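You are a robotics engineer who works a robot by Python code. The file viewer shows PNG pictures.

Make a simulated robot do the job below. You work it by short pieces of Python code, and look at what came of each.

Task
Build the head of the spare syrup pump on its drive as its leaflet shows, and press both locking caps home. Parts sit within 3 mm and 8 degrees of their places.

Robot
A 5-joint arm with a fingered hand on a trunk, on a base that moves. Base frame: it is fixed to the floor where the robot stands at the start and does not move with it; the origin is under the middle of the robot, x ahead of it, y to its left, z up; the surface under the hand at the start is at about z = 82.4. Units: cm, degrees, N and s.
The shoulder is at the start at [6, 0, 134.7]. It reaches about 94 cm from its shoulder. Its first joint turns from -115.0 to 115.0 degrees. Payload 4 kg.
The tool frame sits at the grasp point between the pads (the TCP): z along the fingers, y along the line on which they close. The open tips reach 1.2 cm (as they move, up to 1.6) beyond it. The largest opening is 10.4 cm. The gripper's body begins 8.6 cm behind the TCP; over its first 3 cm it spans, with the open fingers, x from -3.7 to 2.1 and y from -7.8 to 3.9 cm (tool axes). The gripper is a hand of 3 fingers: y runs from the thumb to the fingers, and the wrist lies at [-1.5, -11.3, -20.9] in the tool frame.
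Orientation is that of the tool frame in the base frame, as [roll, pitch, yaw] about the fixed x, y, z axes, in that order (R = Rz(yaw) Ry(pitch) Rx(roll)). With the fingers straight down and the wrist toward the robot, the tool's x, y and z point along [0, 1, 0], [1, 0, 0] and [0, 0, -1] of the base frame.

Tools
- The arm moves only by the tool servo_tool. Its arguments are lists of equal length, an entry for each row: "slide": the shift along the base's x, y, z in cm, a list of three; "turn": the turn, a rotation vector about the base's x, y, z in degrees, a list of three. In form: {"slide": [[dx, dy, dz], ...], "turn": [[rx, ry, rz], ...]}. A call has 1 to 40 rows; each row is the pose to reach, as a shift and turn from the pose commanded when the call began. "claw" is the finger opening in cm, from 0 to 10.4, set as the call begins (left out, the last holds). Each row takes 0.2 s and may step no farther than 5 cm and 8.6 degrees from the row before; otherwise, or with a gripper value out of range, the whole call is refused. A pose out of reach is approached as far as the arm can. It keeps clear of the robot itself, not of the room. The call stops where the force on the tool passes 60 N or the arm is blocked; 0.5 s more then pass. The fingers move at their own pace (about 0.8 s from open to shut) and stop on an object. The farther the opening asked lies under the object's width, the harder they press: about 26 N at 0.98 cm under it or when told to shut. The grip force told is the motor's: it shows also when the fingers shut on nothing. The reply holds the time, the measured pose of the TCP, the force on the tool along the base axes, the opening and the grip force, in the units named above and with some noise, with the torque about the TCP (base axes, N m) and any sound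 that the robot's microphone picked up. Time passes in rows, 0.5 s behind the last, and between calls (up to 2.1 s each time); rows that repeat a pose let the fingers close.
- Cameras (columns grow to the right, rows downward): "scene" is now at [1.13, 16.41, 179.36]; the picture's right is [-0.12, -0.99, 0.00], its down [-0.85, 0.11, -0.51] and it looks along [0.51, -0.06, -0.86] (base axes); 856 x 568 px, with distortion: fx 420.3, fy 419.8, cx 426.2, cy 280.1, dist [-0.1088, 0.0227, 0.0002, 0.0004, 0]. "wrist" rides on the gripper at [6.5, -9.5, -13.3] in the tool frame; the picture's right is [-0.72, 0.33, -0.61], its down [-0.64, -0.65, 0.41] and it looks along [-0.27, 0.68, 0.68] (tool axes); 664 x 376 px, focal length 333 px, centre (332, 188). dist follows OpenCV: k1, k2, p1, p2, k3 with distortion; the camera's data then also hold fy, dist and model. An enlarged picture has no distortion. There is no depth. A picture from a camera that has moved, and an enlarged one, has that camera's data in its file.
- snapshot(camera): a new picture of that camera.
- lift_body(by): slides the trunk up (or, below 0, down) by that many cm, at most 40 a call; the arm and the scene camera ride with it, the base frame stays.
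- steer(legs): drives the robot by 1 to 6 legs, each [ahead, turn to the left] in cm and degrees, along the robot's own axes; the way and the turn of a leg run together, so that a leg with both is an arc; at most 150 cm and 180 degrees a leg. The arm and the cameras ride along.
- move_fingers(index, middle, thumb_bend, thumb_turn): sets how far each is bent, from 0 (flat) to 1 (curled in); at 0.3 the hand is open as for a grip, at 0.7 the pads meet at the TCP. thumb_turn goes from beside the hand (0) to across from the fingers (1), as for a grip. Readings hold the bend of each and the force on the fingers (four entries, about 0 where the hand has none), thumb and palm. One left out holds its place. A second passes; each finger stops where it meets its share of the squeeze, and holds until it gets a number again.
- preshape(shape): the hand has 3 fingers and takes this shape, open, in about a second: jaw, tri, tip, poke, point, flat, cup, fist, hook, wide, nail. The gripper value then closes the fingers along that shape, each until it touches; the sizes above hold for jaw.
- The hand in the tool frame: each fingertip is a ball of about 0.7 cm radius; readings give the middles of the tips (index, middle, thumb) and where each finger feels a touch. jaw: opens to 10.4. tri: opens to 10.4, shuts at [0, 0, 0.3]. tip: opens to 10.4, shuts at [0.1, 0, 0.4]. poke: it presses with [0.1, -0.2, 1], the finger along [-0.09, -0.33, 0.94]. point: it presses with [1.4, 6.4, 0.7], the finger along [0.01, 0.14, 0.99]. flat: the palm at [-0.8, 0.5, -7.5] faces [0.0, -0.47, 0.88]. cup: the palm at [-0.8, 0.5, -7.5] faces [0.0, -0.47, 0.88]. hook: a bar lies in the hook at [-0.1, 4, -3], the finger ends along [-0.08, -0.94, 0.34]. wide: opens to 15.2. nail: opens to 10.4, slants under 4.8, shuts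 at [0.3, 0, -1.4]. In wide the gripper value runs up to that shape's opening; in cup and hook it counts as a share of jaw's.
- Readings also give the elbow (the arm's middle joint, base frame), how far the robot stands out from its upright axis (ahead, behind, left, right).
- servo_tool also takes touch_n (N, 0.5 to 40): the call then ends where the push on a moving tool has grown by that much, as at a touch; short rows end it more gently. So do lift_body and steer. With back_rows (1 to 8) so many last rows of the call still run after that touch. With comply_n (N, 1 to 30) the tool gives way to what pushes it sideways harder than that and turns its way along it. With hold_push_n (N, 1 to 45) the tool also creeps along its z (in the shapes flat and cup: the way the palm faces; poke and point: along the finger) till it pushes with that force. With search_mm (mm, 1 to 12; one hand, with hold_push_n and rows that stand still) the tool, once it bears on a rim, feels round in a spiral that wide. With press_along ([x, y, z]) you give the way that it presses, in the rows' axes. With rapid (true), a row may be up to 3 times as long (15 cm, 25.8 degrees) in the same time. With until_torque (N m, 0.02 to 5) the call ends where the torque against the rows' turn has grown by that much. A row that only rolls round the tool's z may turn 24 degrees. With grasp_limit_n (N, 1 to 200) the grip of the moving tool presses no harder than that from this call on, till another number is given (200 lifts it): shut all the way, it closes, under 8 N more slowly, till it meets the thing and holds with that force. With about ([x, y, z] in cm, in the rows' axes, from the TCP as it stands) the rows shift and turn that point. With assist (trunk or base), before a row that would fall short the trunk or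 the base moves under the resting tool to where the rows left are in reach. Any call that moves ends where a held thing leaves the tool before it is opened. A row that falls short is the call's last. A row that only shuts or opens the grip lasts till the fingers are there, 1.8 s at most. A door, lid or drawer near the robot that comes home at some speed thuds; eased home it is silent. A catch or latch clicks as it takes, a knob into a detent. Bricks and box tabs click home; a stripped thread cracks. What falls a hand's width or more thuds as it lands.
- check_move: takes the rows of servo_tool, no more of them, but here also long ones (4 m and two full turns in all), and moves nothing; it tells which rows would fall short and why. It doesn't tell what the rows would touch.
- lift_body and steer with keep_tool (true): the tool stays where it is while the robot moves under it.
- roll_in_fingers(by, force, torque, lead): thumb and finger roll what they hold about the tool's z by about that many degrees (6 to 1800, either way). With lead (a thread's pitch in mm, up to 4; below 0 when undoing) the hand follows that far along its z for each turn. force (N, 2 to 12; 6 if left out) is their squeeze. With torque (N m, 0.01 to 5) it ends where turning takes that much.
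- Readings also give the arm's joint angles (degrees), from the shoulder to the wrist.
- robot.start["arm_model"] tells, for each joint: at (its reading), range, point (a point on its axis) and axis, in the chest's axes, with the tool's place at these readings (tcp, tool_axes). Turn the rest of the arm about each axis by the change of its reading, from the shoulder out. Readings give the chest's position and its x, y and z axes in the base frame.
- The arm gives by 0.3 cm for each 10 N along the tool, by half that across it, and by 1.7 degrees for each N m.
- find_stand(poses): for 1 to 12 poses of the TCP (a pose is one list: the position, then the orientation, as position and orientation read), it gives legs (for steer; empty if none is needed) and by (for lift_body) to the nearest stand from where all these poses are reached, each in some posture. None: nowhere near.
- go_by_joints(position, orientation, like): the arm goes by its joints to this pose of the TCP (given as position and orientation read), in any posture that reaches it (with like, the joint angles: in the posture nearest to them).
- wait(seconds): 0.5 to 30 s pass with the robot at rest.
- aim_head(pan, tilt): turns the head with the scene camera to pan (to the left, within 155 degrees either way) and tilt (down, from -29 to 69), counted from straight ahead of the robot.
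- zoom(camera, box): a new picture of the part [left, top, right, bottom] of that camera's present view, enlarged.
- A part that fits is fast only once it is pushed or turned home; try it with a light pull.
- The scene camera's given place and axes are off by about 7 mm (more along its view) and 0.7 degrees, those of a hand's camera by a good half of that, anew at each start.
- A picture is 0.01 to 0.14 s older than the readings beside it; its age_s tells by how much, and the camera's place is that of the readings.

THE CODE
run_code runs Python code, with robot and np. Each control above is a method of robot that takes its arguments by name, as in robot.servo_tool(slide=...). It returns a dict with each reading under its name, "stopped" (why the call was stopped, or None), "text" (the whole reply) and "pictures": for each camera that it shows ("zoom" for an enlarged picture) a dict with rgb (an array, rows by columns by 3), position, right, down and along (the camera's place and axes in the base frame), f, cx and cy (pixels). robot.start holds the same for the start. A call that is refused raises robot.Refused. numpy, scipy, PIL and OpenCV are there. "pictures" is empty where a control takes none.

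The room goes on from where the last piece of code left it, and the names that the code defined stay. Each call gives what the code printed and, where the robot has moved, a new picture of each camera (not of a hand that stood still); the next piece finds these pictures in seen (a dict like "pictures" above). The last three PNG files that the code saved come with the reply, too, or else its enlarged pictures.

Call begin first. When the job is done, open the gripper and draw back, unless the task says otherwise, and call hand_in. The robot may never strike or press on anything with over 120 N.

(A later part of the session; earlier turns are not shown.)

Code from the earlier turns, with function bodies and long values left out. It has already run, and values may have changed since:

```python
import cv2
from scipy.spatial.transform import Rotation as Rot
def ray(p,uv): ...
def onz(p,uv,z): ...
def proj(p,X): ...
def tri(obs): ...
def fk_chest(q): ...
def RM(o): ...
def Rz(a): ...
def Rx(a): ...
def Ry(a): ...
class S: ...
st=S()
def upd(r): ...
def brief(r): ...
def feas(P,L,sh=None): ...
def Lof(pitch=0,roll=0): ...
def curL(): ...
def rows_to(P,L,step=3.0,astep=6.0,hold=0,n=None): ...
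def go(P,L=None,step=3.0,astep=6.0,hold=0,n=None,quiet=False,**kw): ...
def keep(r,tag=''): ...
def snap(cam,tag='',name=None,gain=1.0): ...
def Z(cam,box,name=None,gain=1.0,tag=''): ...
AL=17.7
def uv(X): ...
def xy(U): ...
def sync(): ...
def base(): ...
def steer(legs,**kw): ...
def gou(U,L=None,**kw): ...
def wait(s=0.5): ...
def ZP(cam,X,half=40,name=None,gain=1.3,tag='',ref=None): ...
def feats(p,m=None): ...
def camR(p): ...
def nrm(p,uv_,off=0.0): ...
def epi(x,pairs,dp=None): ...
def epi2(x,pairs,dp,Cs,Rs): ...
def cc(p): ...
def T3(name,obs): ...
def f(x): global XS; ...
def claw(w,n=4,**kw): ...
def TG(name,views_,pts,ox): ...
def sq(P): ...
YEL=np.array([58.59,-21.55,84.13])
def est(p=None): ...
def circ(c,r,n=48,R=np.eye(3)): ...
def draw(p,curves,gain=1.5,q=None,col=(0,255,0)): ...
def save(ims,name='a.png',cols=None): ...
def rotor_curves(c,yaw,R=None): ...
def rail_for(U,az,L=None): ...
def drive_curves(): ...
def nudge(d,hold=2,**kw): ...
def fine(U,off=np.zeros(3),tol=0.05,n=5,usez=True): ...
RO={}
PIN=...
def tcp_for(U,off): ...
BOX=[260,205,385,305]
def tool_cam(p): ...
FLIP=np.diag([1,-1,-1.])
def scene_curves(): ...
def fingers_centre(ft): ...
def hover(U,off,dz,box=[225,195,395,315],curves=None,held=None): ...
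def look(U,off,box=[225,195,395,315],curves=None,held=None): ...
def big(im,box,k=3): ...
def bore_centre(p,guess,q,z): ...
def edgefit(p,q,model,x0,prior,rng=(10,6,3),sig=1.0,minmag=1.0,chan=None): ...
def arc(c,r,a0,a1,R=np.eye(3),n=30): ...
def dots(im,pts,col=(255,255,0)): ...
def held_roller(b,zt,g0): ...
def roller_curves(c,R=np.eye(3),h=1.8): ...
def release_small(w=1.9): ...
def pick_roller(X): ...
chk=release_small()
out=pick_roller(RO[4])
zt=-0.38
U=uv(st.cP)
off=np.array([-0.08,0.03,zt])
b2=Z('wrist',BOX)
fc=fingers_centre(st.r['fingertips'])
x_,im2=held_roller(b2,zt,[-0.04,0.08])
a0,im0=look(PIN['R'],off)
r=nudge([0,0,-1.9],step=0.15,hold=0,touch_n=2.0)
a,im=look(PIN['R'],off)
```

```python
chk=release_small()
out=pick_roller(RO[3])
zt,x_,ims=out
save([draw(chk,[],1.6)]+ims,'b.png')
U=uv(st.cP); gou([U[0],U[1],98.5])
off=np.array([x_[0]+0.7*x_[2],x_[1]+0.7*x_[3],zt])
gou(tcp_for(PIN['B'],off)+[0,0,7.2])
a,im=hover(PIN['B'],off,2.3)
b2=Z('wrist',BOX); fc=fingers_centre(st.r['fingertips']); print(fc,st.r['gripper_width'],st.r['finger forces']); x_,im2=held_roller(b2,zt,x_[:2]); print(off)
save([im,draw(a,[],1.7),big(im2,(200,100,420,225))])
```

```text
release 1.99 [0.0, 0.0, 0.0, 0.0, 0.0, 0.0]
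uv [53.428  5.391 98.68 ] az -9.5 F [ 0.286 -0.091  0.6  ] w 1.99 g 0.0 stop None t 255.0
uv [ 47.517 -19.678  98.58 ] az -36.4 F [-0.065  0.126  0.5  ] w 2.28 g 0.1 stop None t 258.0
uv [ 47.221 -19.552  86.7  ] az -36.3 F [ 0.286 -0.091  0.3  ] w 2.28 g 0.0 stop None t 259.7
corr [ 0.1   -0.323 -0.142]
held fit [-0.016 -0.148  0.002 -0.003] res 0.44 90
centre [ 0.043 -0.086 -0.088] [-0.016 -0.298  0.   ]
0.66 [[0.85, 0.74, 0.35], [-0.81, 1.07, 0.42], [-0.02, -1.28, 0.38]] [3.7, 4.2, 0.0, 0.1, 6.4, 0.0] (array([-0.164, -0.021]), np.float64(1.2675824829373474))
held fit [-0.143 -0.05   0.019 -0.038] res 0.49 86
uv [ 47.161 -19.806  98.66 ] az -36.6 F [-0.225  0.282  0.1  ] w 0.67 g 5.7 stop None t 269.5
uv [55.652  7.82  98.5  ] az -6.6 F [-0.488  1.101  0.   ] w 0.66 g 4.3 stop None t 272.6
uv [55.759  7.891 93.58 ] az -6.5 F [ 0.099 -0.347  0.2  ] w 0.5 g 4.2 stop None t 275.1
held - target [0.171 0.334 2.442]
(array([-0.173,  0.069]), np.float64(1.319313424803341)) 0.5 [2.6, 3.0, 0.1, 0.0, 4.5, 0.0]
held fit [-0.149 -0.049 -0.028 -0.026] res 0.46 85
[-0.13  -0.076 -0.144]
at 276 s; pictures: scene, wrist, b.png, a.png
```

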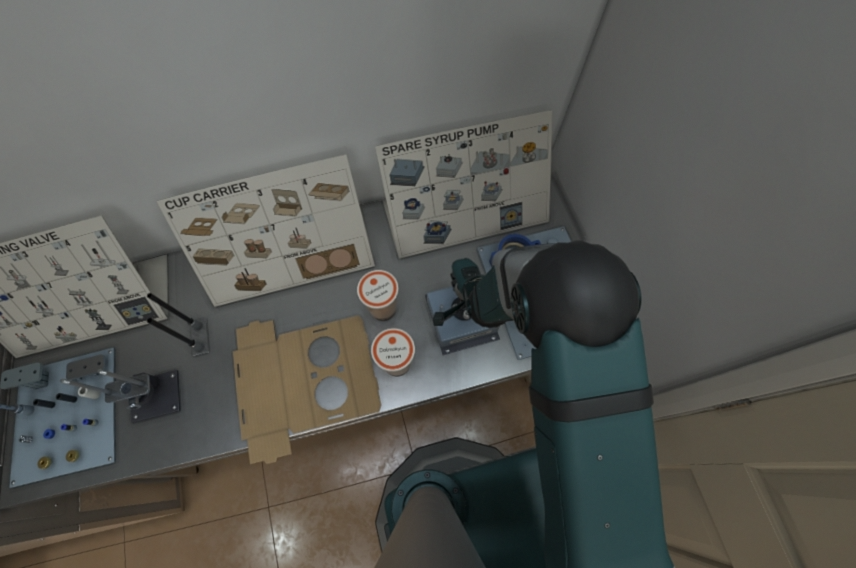

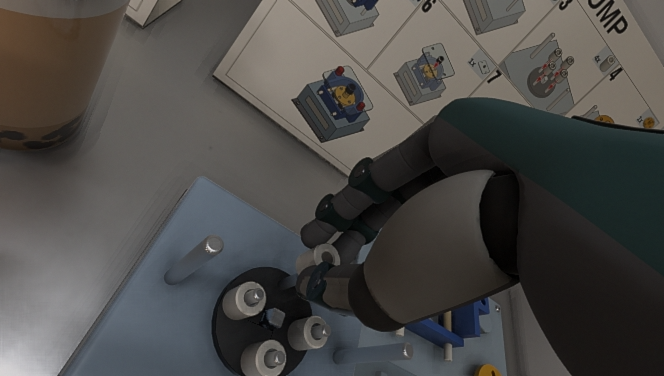

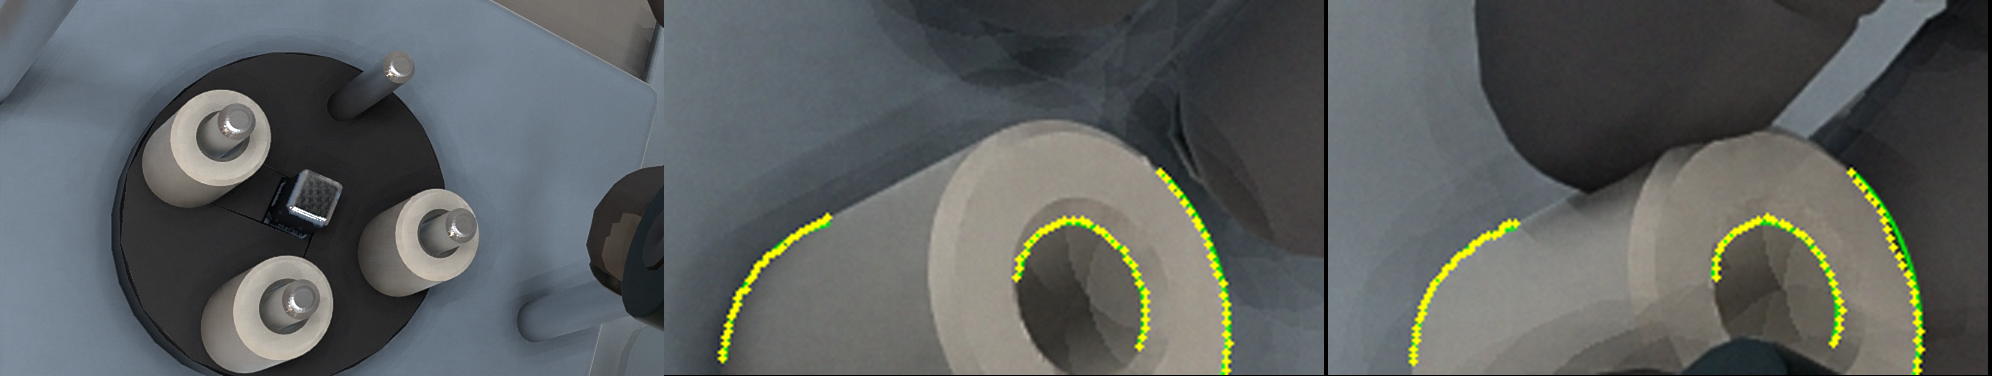

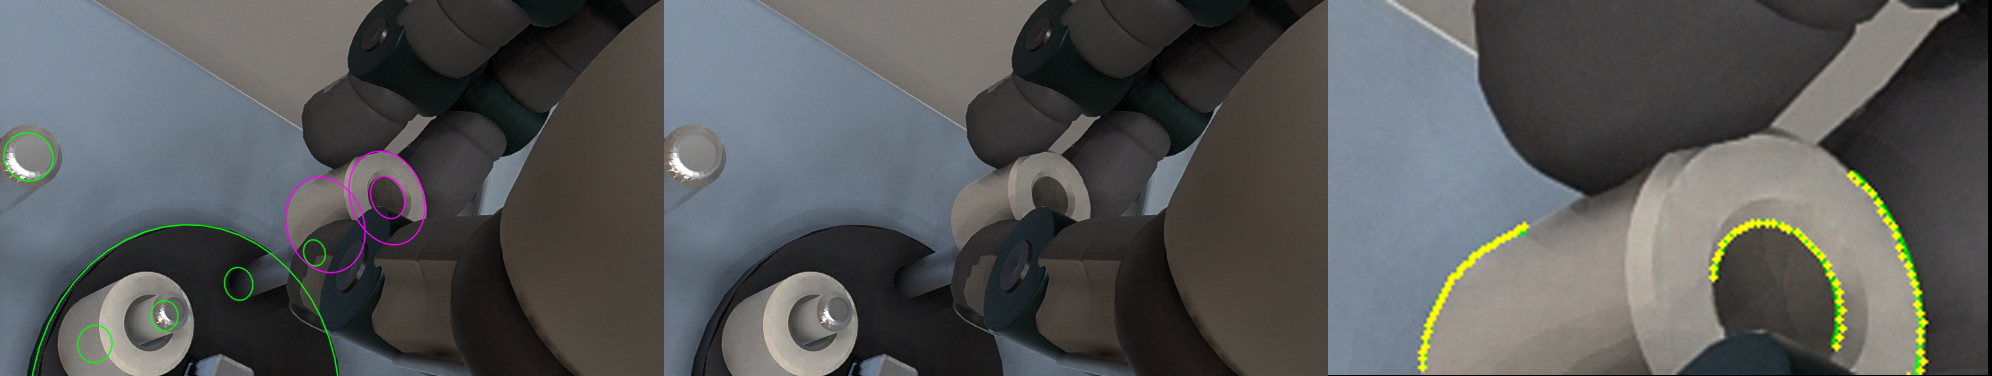

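```python
off=np.array([-0.17,-0.06,zt])
nudge([-0.13,-0.30,-0.35]); wait()
a0,im0=look(PIN['B'],off)
r=nudge([0,0,-1.9],step=0.15,hold=0,touch_n=2.0); brief(r); wait()
a,im=look(PIN['B'],off)
print(st.r['fingertips'],st.r['finger forces'],st.r['mean force'])
save([im0,im,draw(a,[],1.7)])
```

```text
held - target [-0.068 -0.047  1.969]
t 279.9 P [50.68, 24.13, 91.53] O [-179.8, -0.2, 100.7] F [0.3, -0.2, -0.2] T [-0.04, 0.01, -0.01] w 0.84 g 5.2 stop None
held - target [-0.016  0.038  0.355]
[[0.9, 0.95, 0.49], [-0.97, 1.12, 0.47], [0.06, -1.33, 0.28]] [3.3, 4.1, 0.1, 0.0, 5.7, 0.0] [0.16, 0.13, -0.17]
at 280 s; pictures: scene, wrist, a.png
```

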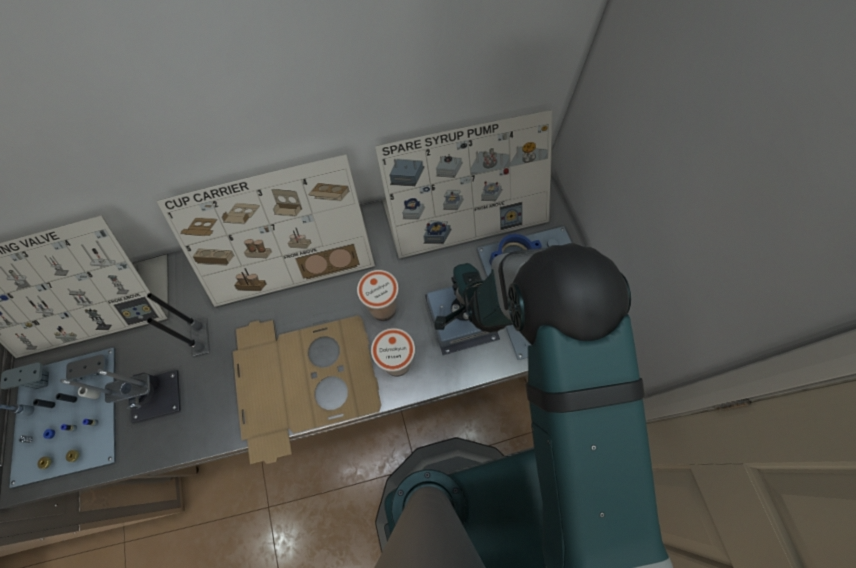

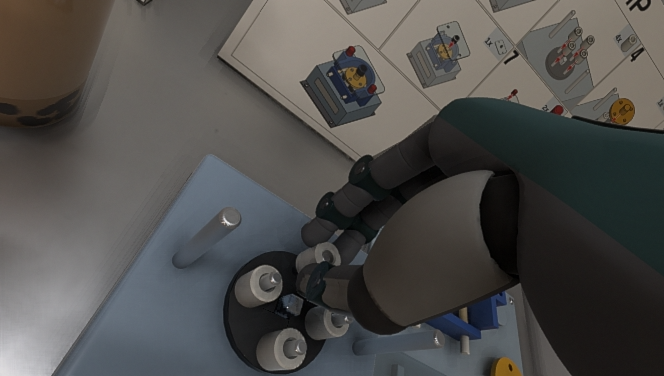

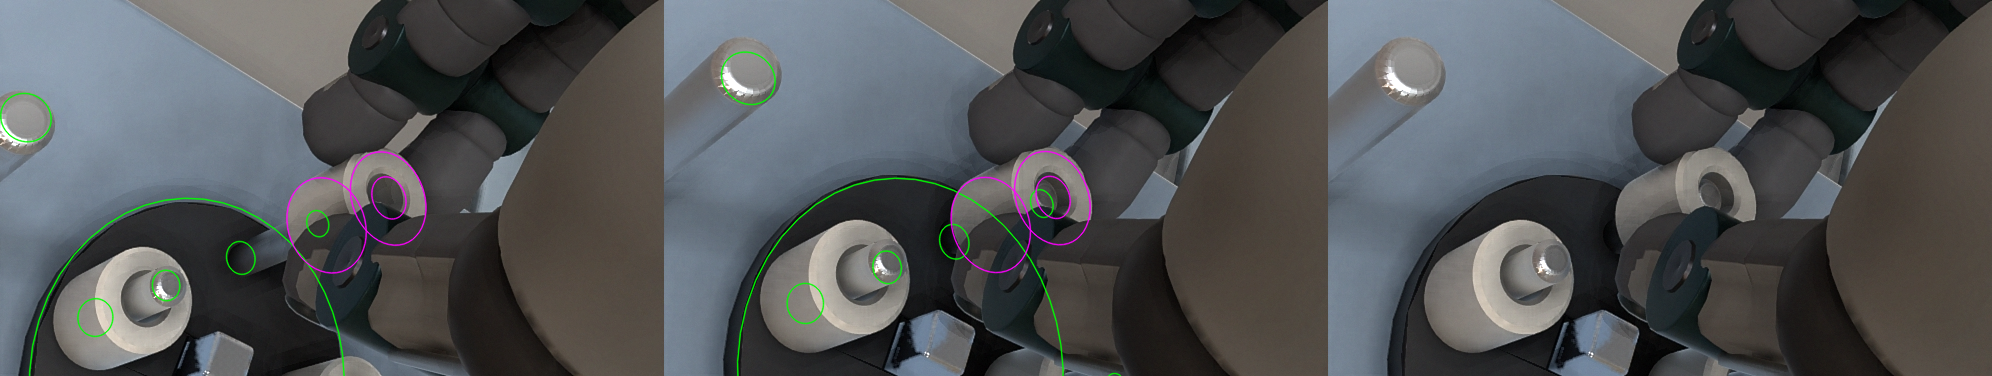

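```python
chk=release_small()
RV=[]
for U,pi,ro in [([53,2,100],-8,0),([46.5,6,100],5,5),([50,3,100],0,-12)]:
    gou(U,Lof(pi,ro),hold=2); wait()
    RV.append(ZP('wrist',xy([53.4,7.3,90.3]),90))
gou([52,0,100],Lof(0,0))
save([draw(p,[],1.5) for p in RV],cols=1)
```

```text
release 1.99 [0.0, 0.0, 0.0, 0.0, 0.0, 0.1]
uv [55.375  7.447 98.82 ] az -7.1 F [ 0.168 -0.788 -0.2  ] w 2.02 g 0.0 stop None t 284.2
uv [ 52.932   2.422 100.42 ] az -12.7 F [-0.065  0.126  0.1  ] w 2.02 g 0.1 stop None t 285.9
uv [ 46.263   6.093 100.14 ] az -10.5 F [-0.182 -0.572  0.1  ] w 2.02 g 0.0 stop None t 287.8
uv [ 50.009   3.197 100.15 ] az -11.8 F [ 0.385 -0.438  0.9  ] w 2.02 g 0.0 stop None t 289.7
uv [ 52.13    0.137 100.33 ] az -15.4 F [ 0.13  -0.251 -0.3  ] w 2.02 g 0.0 stop None t 291.3
at 291 s; pictures: scene, wrist, a.png
```

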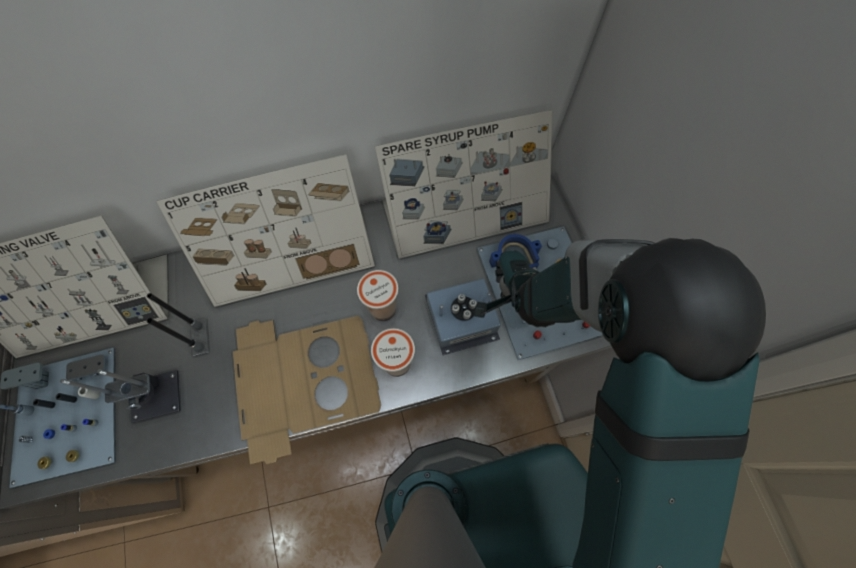

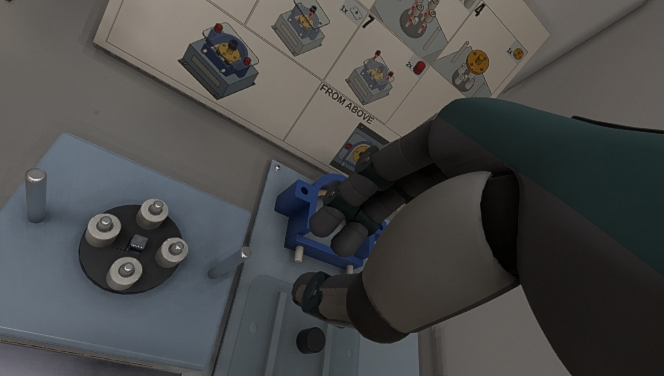

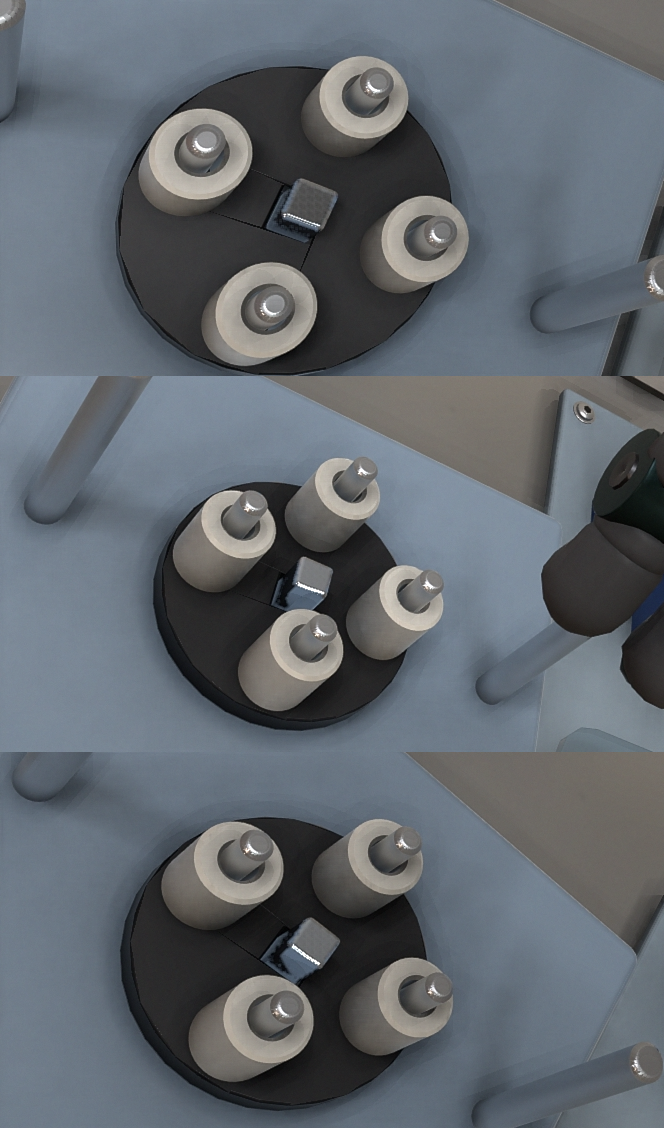

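```python
pn=np.array([TG('pinL',RV,[(205,140),(254,501),(257,843)],0),TG('pinB',RV,[(377,80),(366,466),(408,838)],0),TG('pinR',RV,[(442,230),(433,580),(440,986)],0),TG('pinF',RV,[(274,303),(324,625),(288,1005)],0)])
print(sq(pn))
for i,pts in enumerate(zip([(205,140),(254,501),(257,843)],[(377,80),(366,466),(408,838)],[(442,230),(433,580),(440,986)],[(274,303),(324,625),(288,1005)])):
    print(sq(onz(cc(RV[i]),np.array(pts)-[0,376*i],91.35)))
def yel_curves(c,R):
    return [circ(c,2.95,R=R),circ(c+R[:,2]*1.22,0.7,R=R)]+[circ(c+R@np.array([2.1*np.cos(a),2.1*np.sin(a),0]),0.35,R=R) for a in np.arange(4)*np.pi/2]
gou([YEL[0],YEL[1],98],claw=7.3)
gou([YEL[0],YEL[1],87.5],step=2,hold=2); wait(); P_,R_=est(); print(P_)
a=Z('wrist',[200,200,420,360])
nudge(np.r_[(YEL-P_)[:2],0])
r=nudge([0,0,84.22-P_[2]],step=0.6,touch_n=3); wait(); P_,R_=est(); print(P_,r['stopped'])
b=Z('wrist',[220,180,420,330])
save([draw(p,yel_curves(YEL,Rz(1.4)),1.7) for p in (a,b)])
```

```text
pinL [53.333  9.505 91.42 ] [0.03 0.04 0.06]
pinB [55.541  7.459 91.339] [0.02 0.04 0.05]
pinR [53.493  5.279 91.334] [0.03 0.03 0.05]
pinF [51.316  7.349 91.398] [0.03 0.04 0.05]
(array([53.421,  7.398, 91.373]), np.float64(2.114), np.float64(1.83))
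(array([53.403,  7.381, 91.35 ]), np.float64(2.112), np.float64(1.81))
(array([53.394,  7.409, 91.35 ]), np.float64(2.096), np.float64(1.45))
(array([53.493,  7.4  , 91.35 ]), np.float64(2.104), np.float64(1.58))
uv [ 58.675 -21.518  98.11 ] az -32.0 F [ 0.697 -0.118  0.5  ] w 7.14 g 0.0 stop None t 293.3
uv [ 58.743 -21.372  87.68 ] az -31.8 F [-0.233  0.914 -0.4  ] w 7.14 g 0.1 stop None t 294.9
[ 58.711 -21.448  87.668]
[ 58.512 -21.359  84.127] None
at 299 s; pictures: scene, wrist, a.png
```

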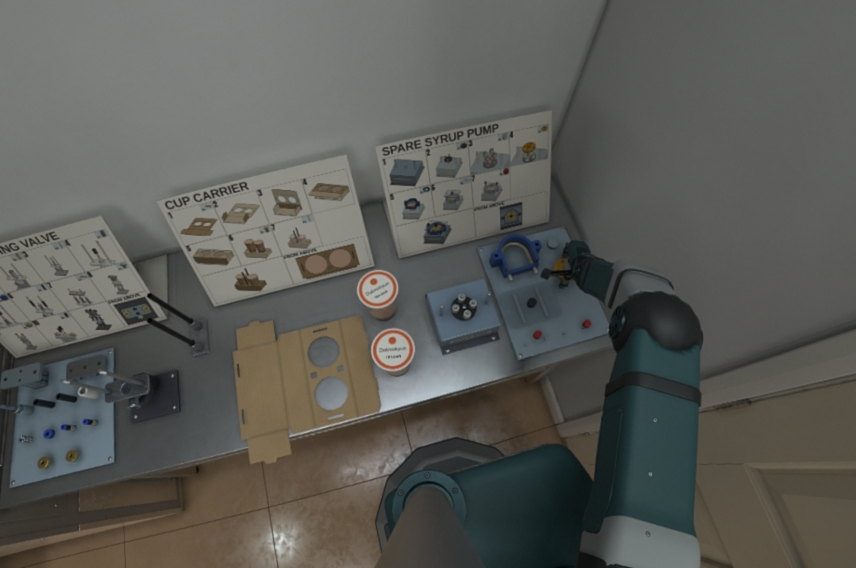

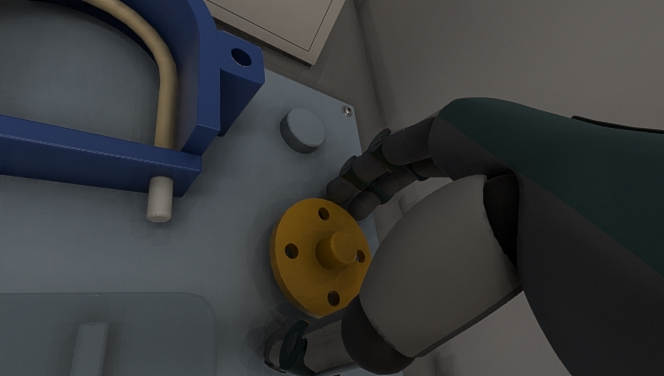

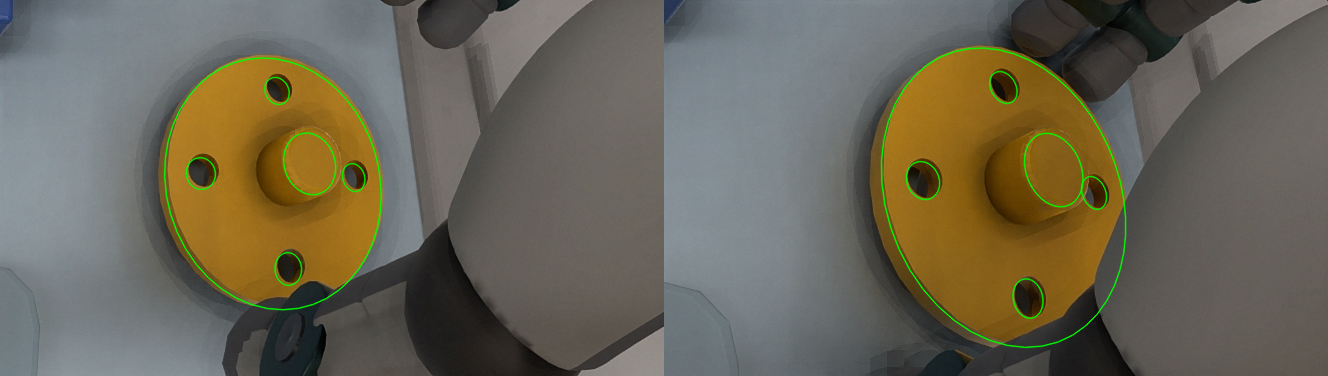

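```python
nudge([0.08,-0.15,0.17]); wait(); gP,gR=est(); print(gP)
def yel_fit(b,q,c0,yaw0,FL=np.eye(3),holes=(0,1,2,3),tilt=1e-3,dz=1e-3):
    def model(x):
        R=Rot.from_rotvec(np.radians([x[4],x[5],0])).as_matrix()@FL@Rz(x[3]); c=x[:3]
        return [(arc(c+R@np.array([2.1*np.cos(k*np.pi/2),2.1*np.sin(k*np.pi/2),0]),0.375,0,360,R),0) for k in holes]
    x,tg,e=edgefit(b,q,model,np.r_[c0,yaw0,0,0],[0.2,0.2,dz,2,tilt,tilt],rng=(9,5,3))
    print('yel fit',x,round(e,2),len(tg))
    return x,dots(draw(b,[c for c,_ in model(x)],1.8,q=q),tg)
YB=[250,185,390,315]
def tool_yaw(yaw,R_): 
    M=FLIP.T@R_.T@Rz(yaw); return np.degrees(np.arctan2(M[1,0],M[0,0]))
YEL[2]=84.18
b=Z('wrist',YB); g0=gR.T@(YEL-gP); y0=tool_yaw(1.4,gR); print(g0,y0)
xa,im1=yel_fit(b,tool_cam(b),g0,y0,FLIP,holes=(0,1,2))
r=claw(0,3,grasp_limit_n=10); wait(); print(st.r['fingertips'],st.r['finger forces'],st.r['touch'])
nudge([0,0,3],step=0.6); wait()
b=Z('wrist',YB); xb,im2=yel_fit(b,tool_cam(b),xa[:3],xa[3],FLIP,holes=(0,1))
print(fingers_centre(st.r['fingertips']))
save([im1,im2])
```

```text
[ 58.6   -21.494  84.303]
[-0.053  0.021  0.123] -56.57430089007891
yel fit [  0.029   0.024   0.123 -56.676   0.      0.   ] 0.69 90
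[[0.95, 3.33, 0.43], [-0.84, 3.26, 0.42], [0.0, -3.51, 0.28]] [5.4, 4.5, 0.0, 0.0, 9.8, 0.0] [[0.82, 2.89, 0.37], [-0.71, 2.74, 0.42], [0.0, -2.89, 0.31]]
yel fit [  0.044  -0.001   0.123 -56.831  -0.     -0.   ] 0.58 59
(array([ 0.186, -0.05 ]), np.float64(3.4651512093666477))
at 304 s; pictures: scene, wrist, a.png
```

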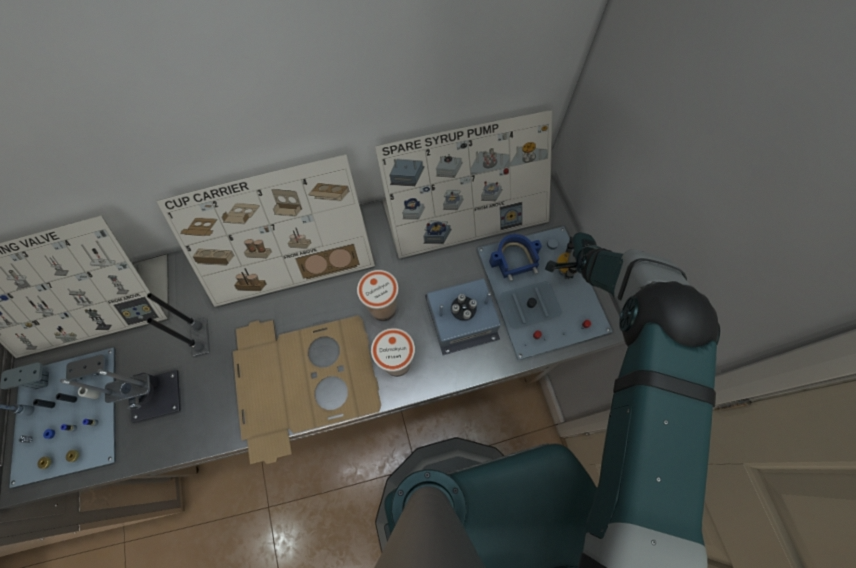

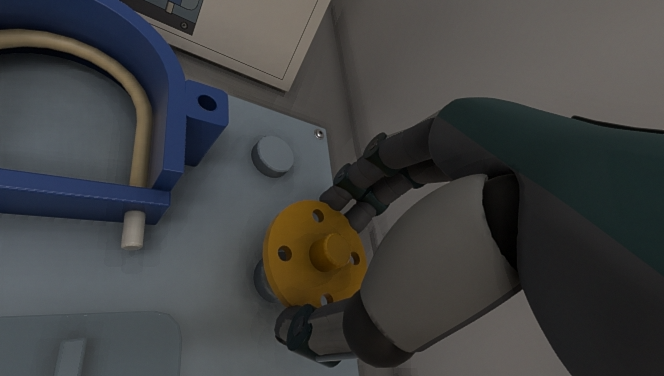

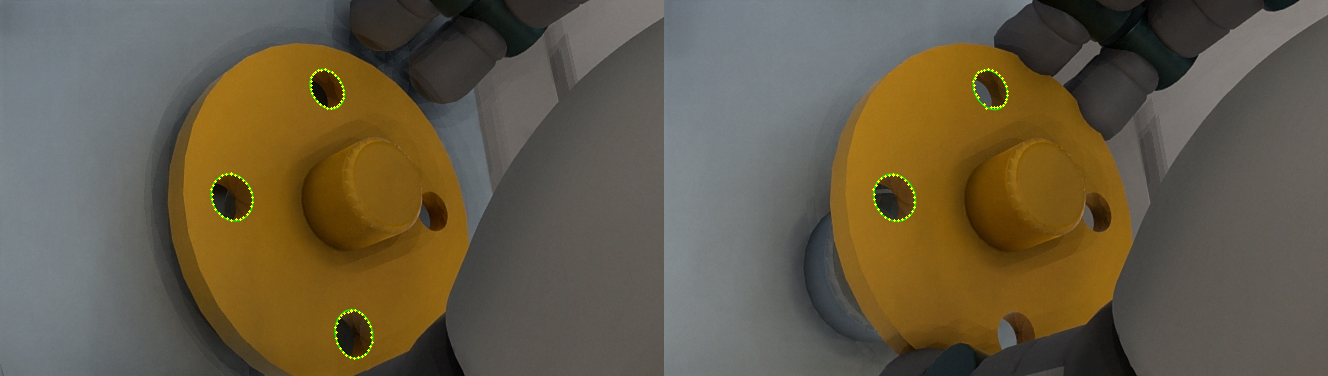

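```python
PC=np.array([53.41,7.39,91.35]); PY=1.6
PIN={k:PC+2.1*np.array([np.cos(np.radians(a+PY)),np.sin(np.radians(a+PY)),0]) for k,a in (('B',0),('L',90),('F',180),('R',270))}
RT=np.array([53.41,7.39,88.75])
off=np.array([0.03,0.0,0.12]); ty=-56.8
def world_yaw(ty,R_): 
    M=R_@FLIP@Rz(ty); return np.degrees(np.arctan2(M[1,0],M[0,0]))
P_,R_=est(); az=curL()[1]-AL+(PY-world_yaw(ty,R_)); print(world_yaw(ty,R_),az)
d=rail_for(PC,az); print(d)
U=uv(st.cP); gou([U[0],U[1],94],step=2)
gou([53.6,7.39+d,99.5],hold=1)
steer([[d,0]])
held=lambda c,R: yel_curves(c,R@Rz(ty))
gou(tcp_for(PC,off)+[0,0,8]); 
a0,im0=hover(PC,off,4.5,box=[170,195,380,330],held=held)
a,im=hover(PC,off,1.1,box=[170,180,390,320],held=held); print(world_yaw(ty,est()[1]))
save([im0,im,draw(a,[],1.7)])
```

```text
1.1241913451529477 -31.484958056165283
-25.328211551995693
uv [ 58.497 -21.65   94.17 ] az -32.1 F [-0.381  0.122  0.   ] w 5.16 g 10.4 stop None t 305.0
uv [ 53.644 -17.813  99.3  ] az -31.6 F [-1.013  0.114 -0.4  ] w 5.16 g 10.3 stop None t 306.2
t 308.4 P [48.13, 23.63, 99.43] O [-179.8, 0.2, 75.8] F [-0.4, 0.5, 0.1] T [-0.03, 0.01, 0.0] w 5.13 g 10.1 stop None
base uv [  0.621  44.802 134.77 ] head -89.62 TCP uv [53.036  7.878 99.43 ] az -31.92 [-12.68, 42.53, -72.0] [42.1, 28.6, 57.7, 32.6]
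uv [53.444  7.349 99.51 ] az -32.2 F [ 0.416 -0.343 -0.4  ] w 5.13 g 10.2 stop None t 308.9
uv [53.376  7.497 95.89 ] az -32.1 F [-0.476  0.152 -0.1  ] w 5.13 g 10.2 stop None t 310.9
held - target [-0.018  0.114  4.446]
uv [53.372  7.32  92.49 ] az -32.2 F [-0.438 -0.385  0.2  ] w 5.13 g 9.7 stop None t 313.4
held - target [ 0.023 -0.057  0.947]
1.1983661795143623
at 314 s; pictures: scene, wrist, a.png
```

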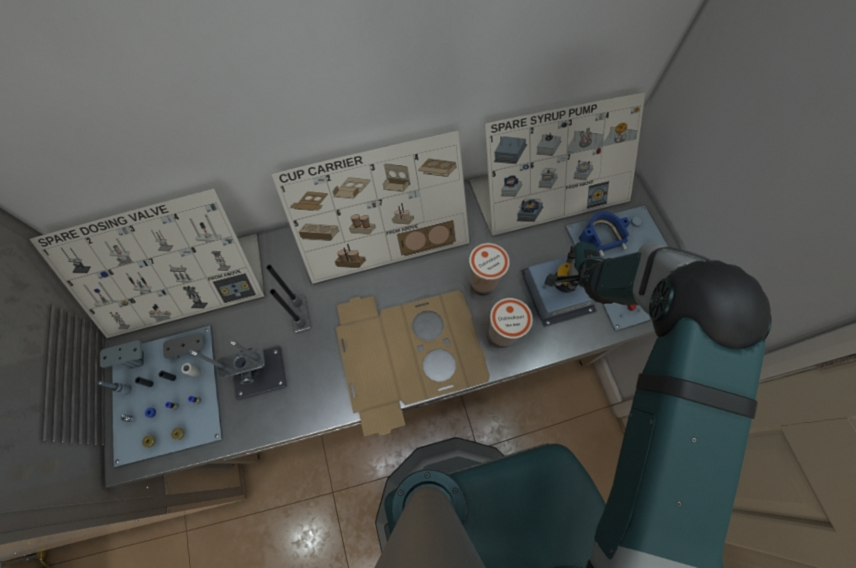

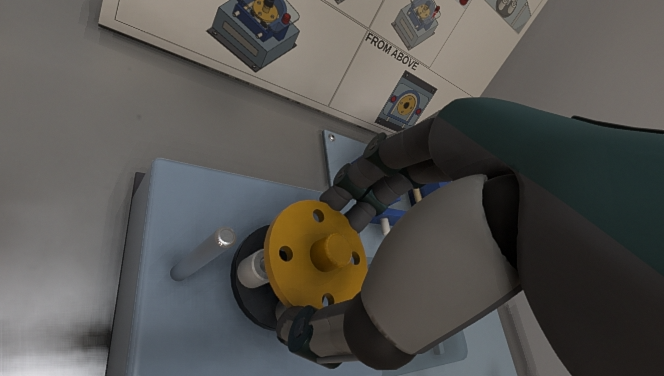

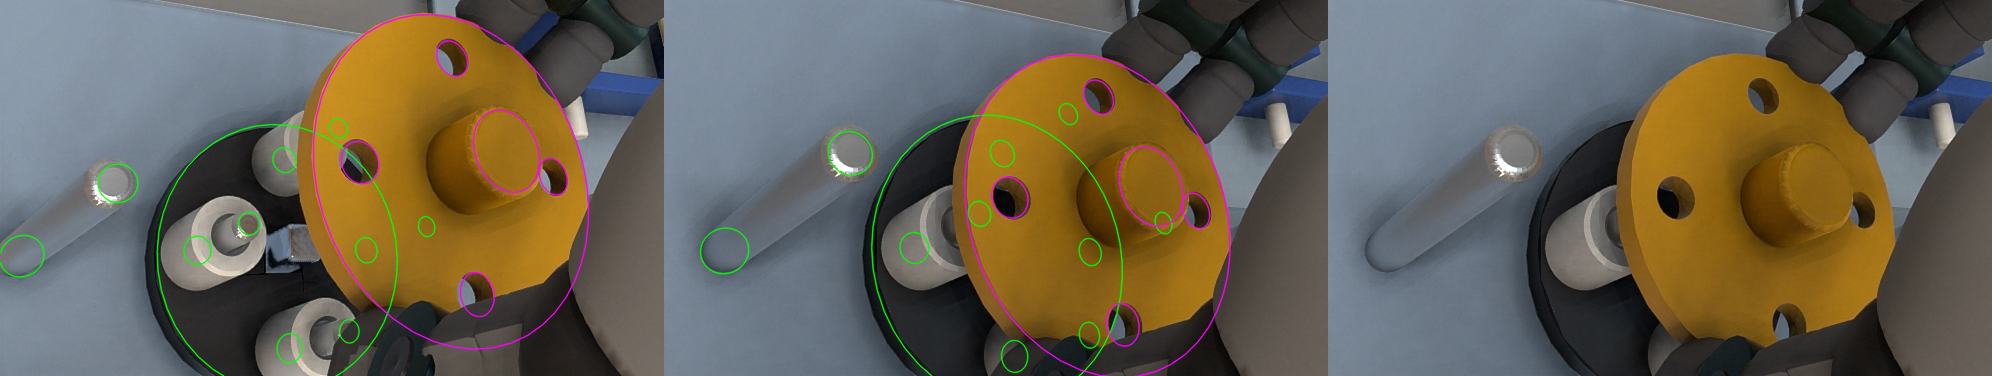

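```python
nudge([0,0.03,0],hold=1)
r=nudge([0,0,-1.7],step=0.12,hold=0,touch_n=2.5); brief(r); wait()
a,im=look(PC,off,box=[170,180,390,320],held=held)
print(st.r['fingertips'],st.r['finger forces'],st.r['mean force'])
save([im,draw(a,[],1.7)])
```

```text
t 317.8 P [48.68, 23.19, 90.92] O [-179.8, 0.0, 75.7] F [-0.3, -0.2, 0.1] T [0.0, 0.0, 0.01] w 4.76 g 10.1 stop None
held - target [ 0.046 -0.025 -0.557]
[[0.8, 3.08, 0.39], [-0.89, 2.98, 0.38], [0.1, -3.1, 0.32]] [5.4, 3.7, 0.0, 0.1, 8.8, 0.0] [-0.02, -0.66, 0.57]
at 318 s; pictures: scene, wrist, a.png
```

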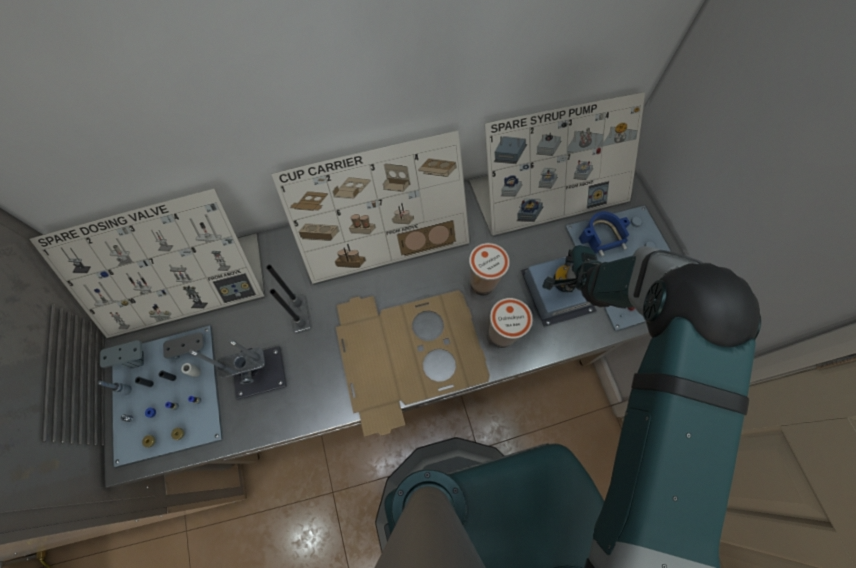

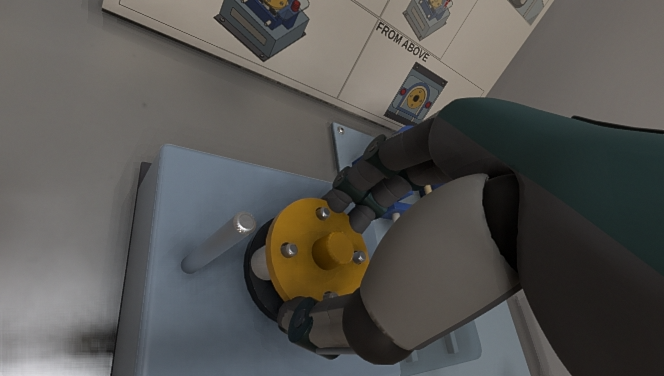

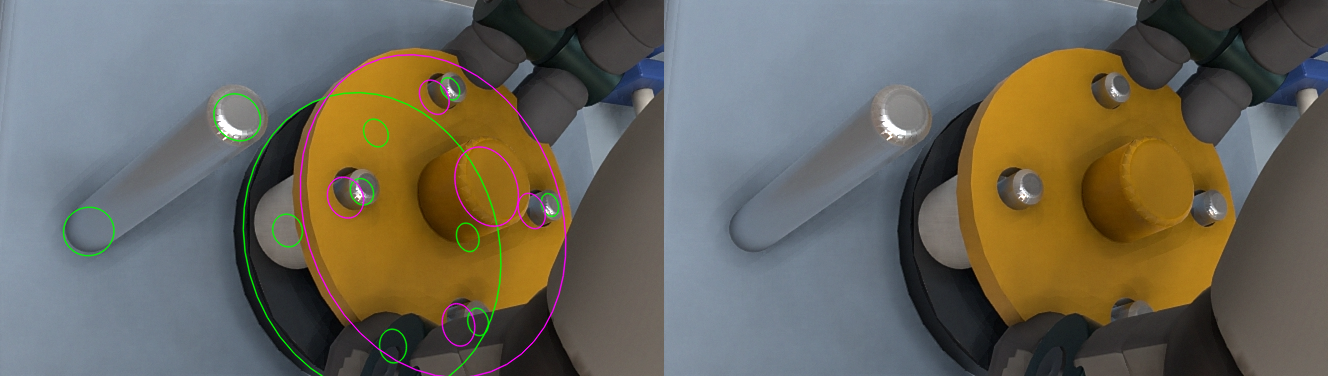

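```python
r=claw(7.0,5); brief(r)
nudge([0,0,3],step=0.7,hold=0); U=uv(st.cP); gou([U[0],U[1],99])
YV=[]
for U,pi,ro in [([51,2,100],-5,0),([44,6,99],15,5)]:
    gou(U,Lof(pi,ro),hold=2); wait()
    YV.append(ZP('wrist',xy([53.4,7.3,90.3]),80))
gou([52,4,101],Lof(0,0))
steer([[33,0]] if False else [[8,0]])
gou([52,4,101]); steer([[10,0]]); gou([55,-3,101]); steer([[8,0]])
save([draw(p,yel_curves(np.array([53.41,7.39,91.05]),Rz(PY)),1.5) for p in YV])
```

```text
t 320.3 P [48.68, 23.18, 90.89] O [-179.8, 0.0, 75.7] F [0.0, -0.5, -0.3] T [-0.01, 0.02, -0.04] w 6.86 g 0.1 stop None
uv [53.34   7.382 98.93 ] az -32.2 F [-0.057 -0.507  0.1  ] w 6.86 g 0.1 stop None t 322.5
uv [51.059  1.948 99.78 ] az -37.5 F [ 0.27   1.174 -0.7  ] w 6.86 g 0.1 stop None t 323.7
uv [44.036  5.859 98.82 ] az -39.1 F [-0.628 -0.324  0.7  ] w 6.86 g 0.1 stop None t 325.6
uv [ 51.926   3.939 100.83 ] az -35.6 F [ 0.03   0.095 -0.7  ] w 6.86 g 0.1 stop None t 327.4
t 328.7 P [50.83, 11.77, 100.65] O [-179.8, 0.0, 72.0] F [0.4, 0.0, 0.3] T [0.03, -0.05, 0.0] w 6.86 g 0.1 stop None
base uv [  0.837  36.535 134.65 ] head -89.63 TCP uv [ 52.002  -4.241 100.65 ] az -35.61 [-10.24, 35.13, -71.7] [46.7, 28.6, 56.8, 32.6]
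uv [ 52.012   4.342 100.91 ] az -28.7 F [-0.784 -0.484  0.9  ] w 6.86 g 0.0 stop None t 330.3
t 331.8 P [51.32, 10.4, 100.85] O [-180.0, -0.3, 78.6] F [0.4, -0.5, -0.2] T [0.05, 0.01, 0.03] w 6.86 g 0.1 stop None
base uv [  0.761  26.724 134.7  ] head -89.83 TCP uv [ 52.053  -5.695 100.85 ] az -28.81 [-7.55, 25.86, -72.0] [37.7, 28.6, 57.4, 32.6]
uv [ 54.881  -3.082 101.   ] az -25.4 F [-0.039  0.537  0.2  ] w 6.86 g 0.0 stop None t 332.5
t 333.9 P [55.75, 6.2, 100.99] O [179.8, -0.1, 82.6] F [0.3, 0.0, -0.1] T [0.03, -0.02, 0.06] w 6.86 g 0.1 stop None
base uv [  0.874  18.427 134.73 ] head -89.73 TCP uv [ 54.996 -11.043 100.99 ] az -24.92 [-4.79, 17.95, -72.2] [34.7, 28.6, 60.4, 32.6]
at 334 s; pictures: scene, wrist, a.png
```

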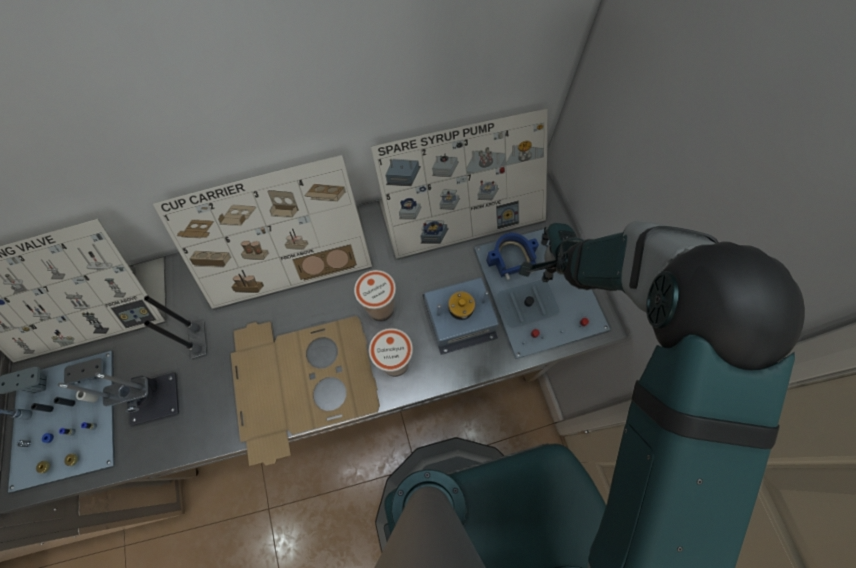

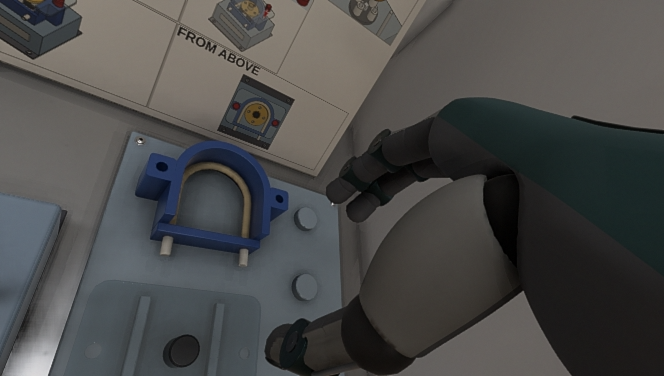

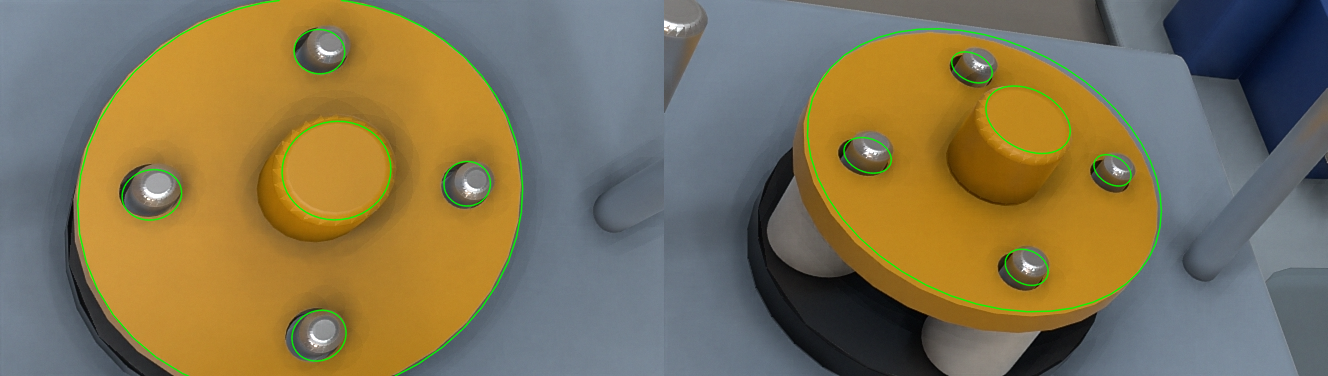

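```python
HV=[]
for U,pi,ro in [([64,-15,100],-12,0),([54,-12,96],8,5),([58,-17,94],5,20)]:
    gou(U,Lof(pi,ro),hold=2); wait()
    HV.append(ZP('wrist',xy([64.6,-10,85.5]),175))
gou([56,-14,100],Lof(0,0))
save([cv2.resize(draw(p,[],1.9),None,fx=1.5,fy=1.5,interpolation=cv2.INTER_CUBIC) for p in HV],cols=1)
```

```text
uv [ 63.953 -15.078 100.24 ] az -25.0 F [1.131 0.584 0.   ] w 6.86 g 0.2 stop None t 335.8
uv [ 53.563 -12.045  95.99 ] az -26.8 F [ 0.424 -0.975 -0.8  ] w 6.86 g 0.0 stop None t 338.0
uv [ 57.942 -17.106  94.08 ] az -29.8 F [ 0.724  0.294 -0.1  ] w 6.86 g 0.0 stop None t 339.9
uv [ 55.887 -13.91  100.18 ] az -27.1 F [ 0.553 -1.226  0.1  ] w 6.86 g 0.0 stop None t 341.7
at 342 s; pictures: scene, wrist, a.png
```

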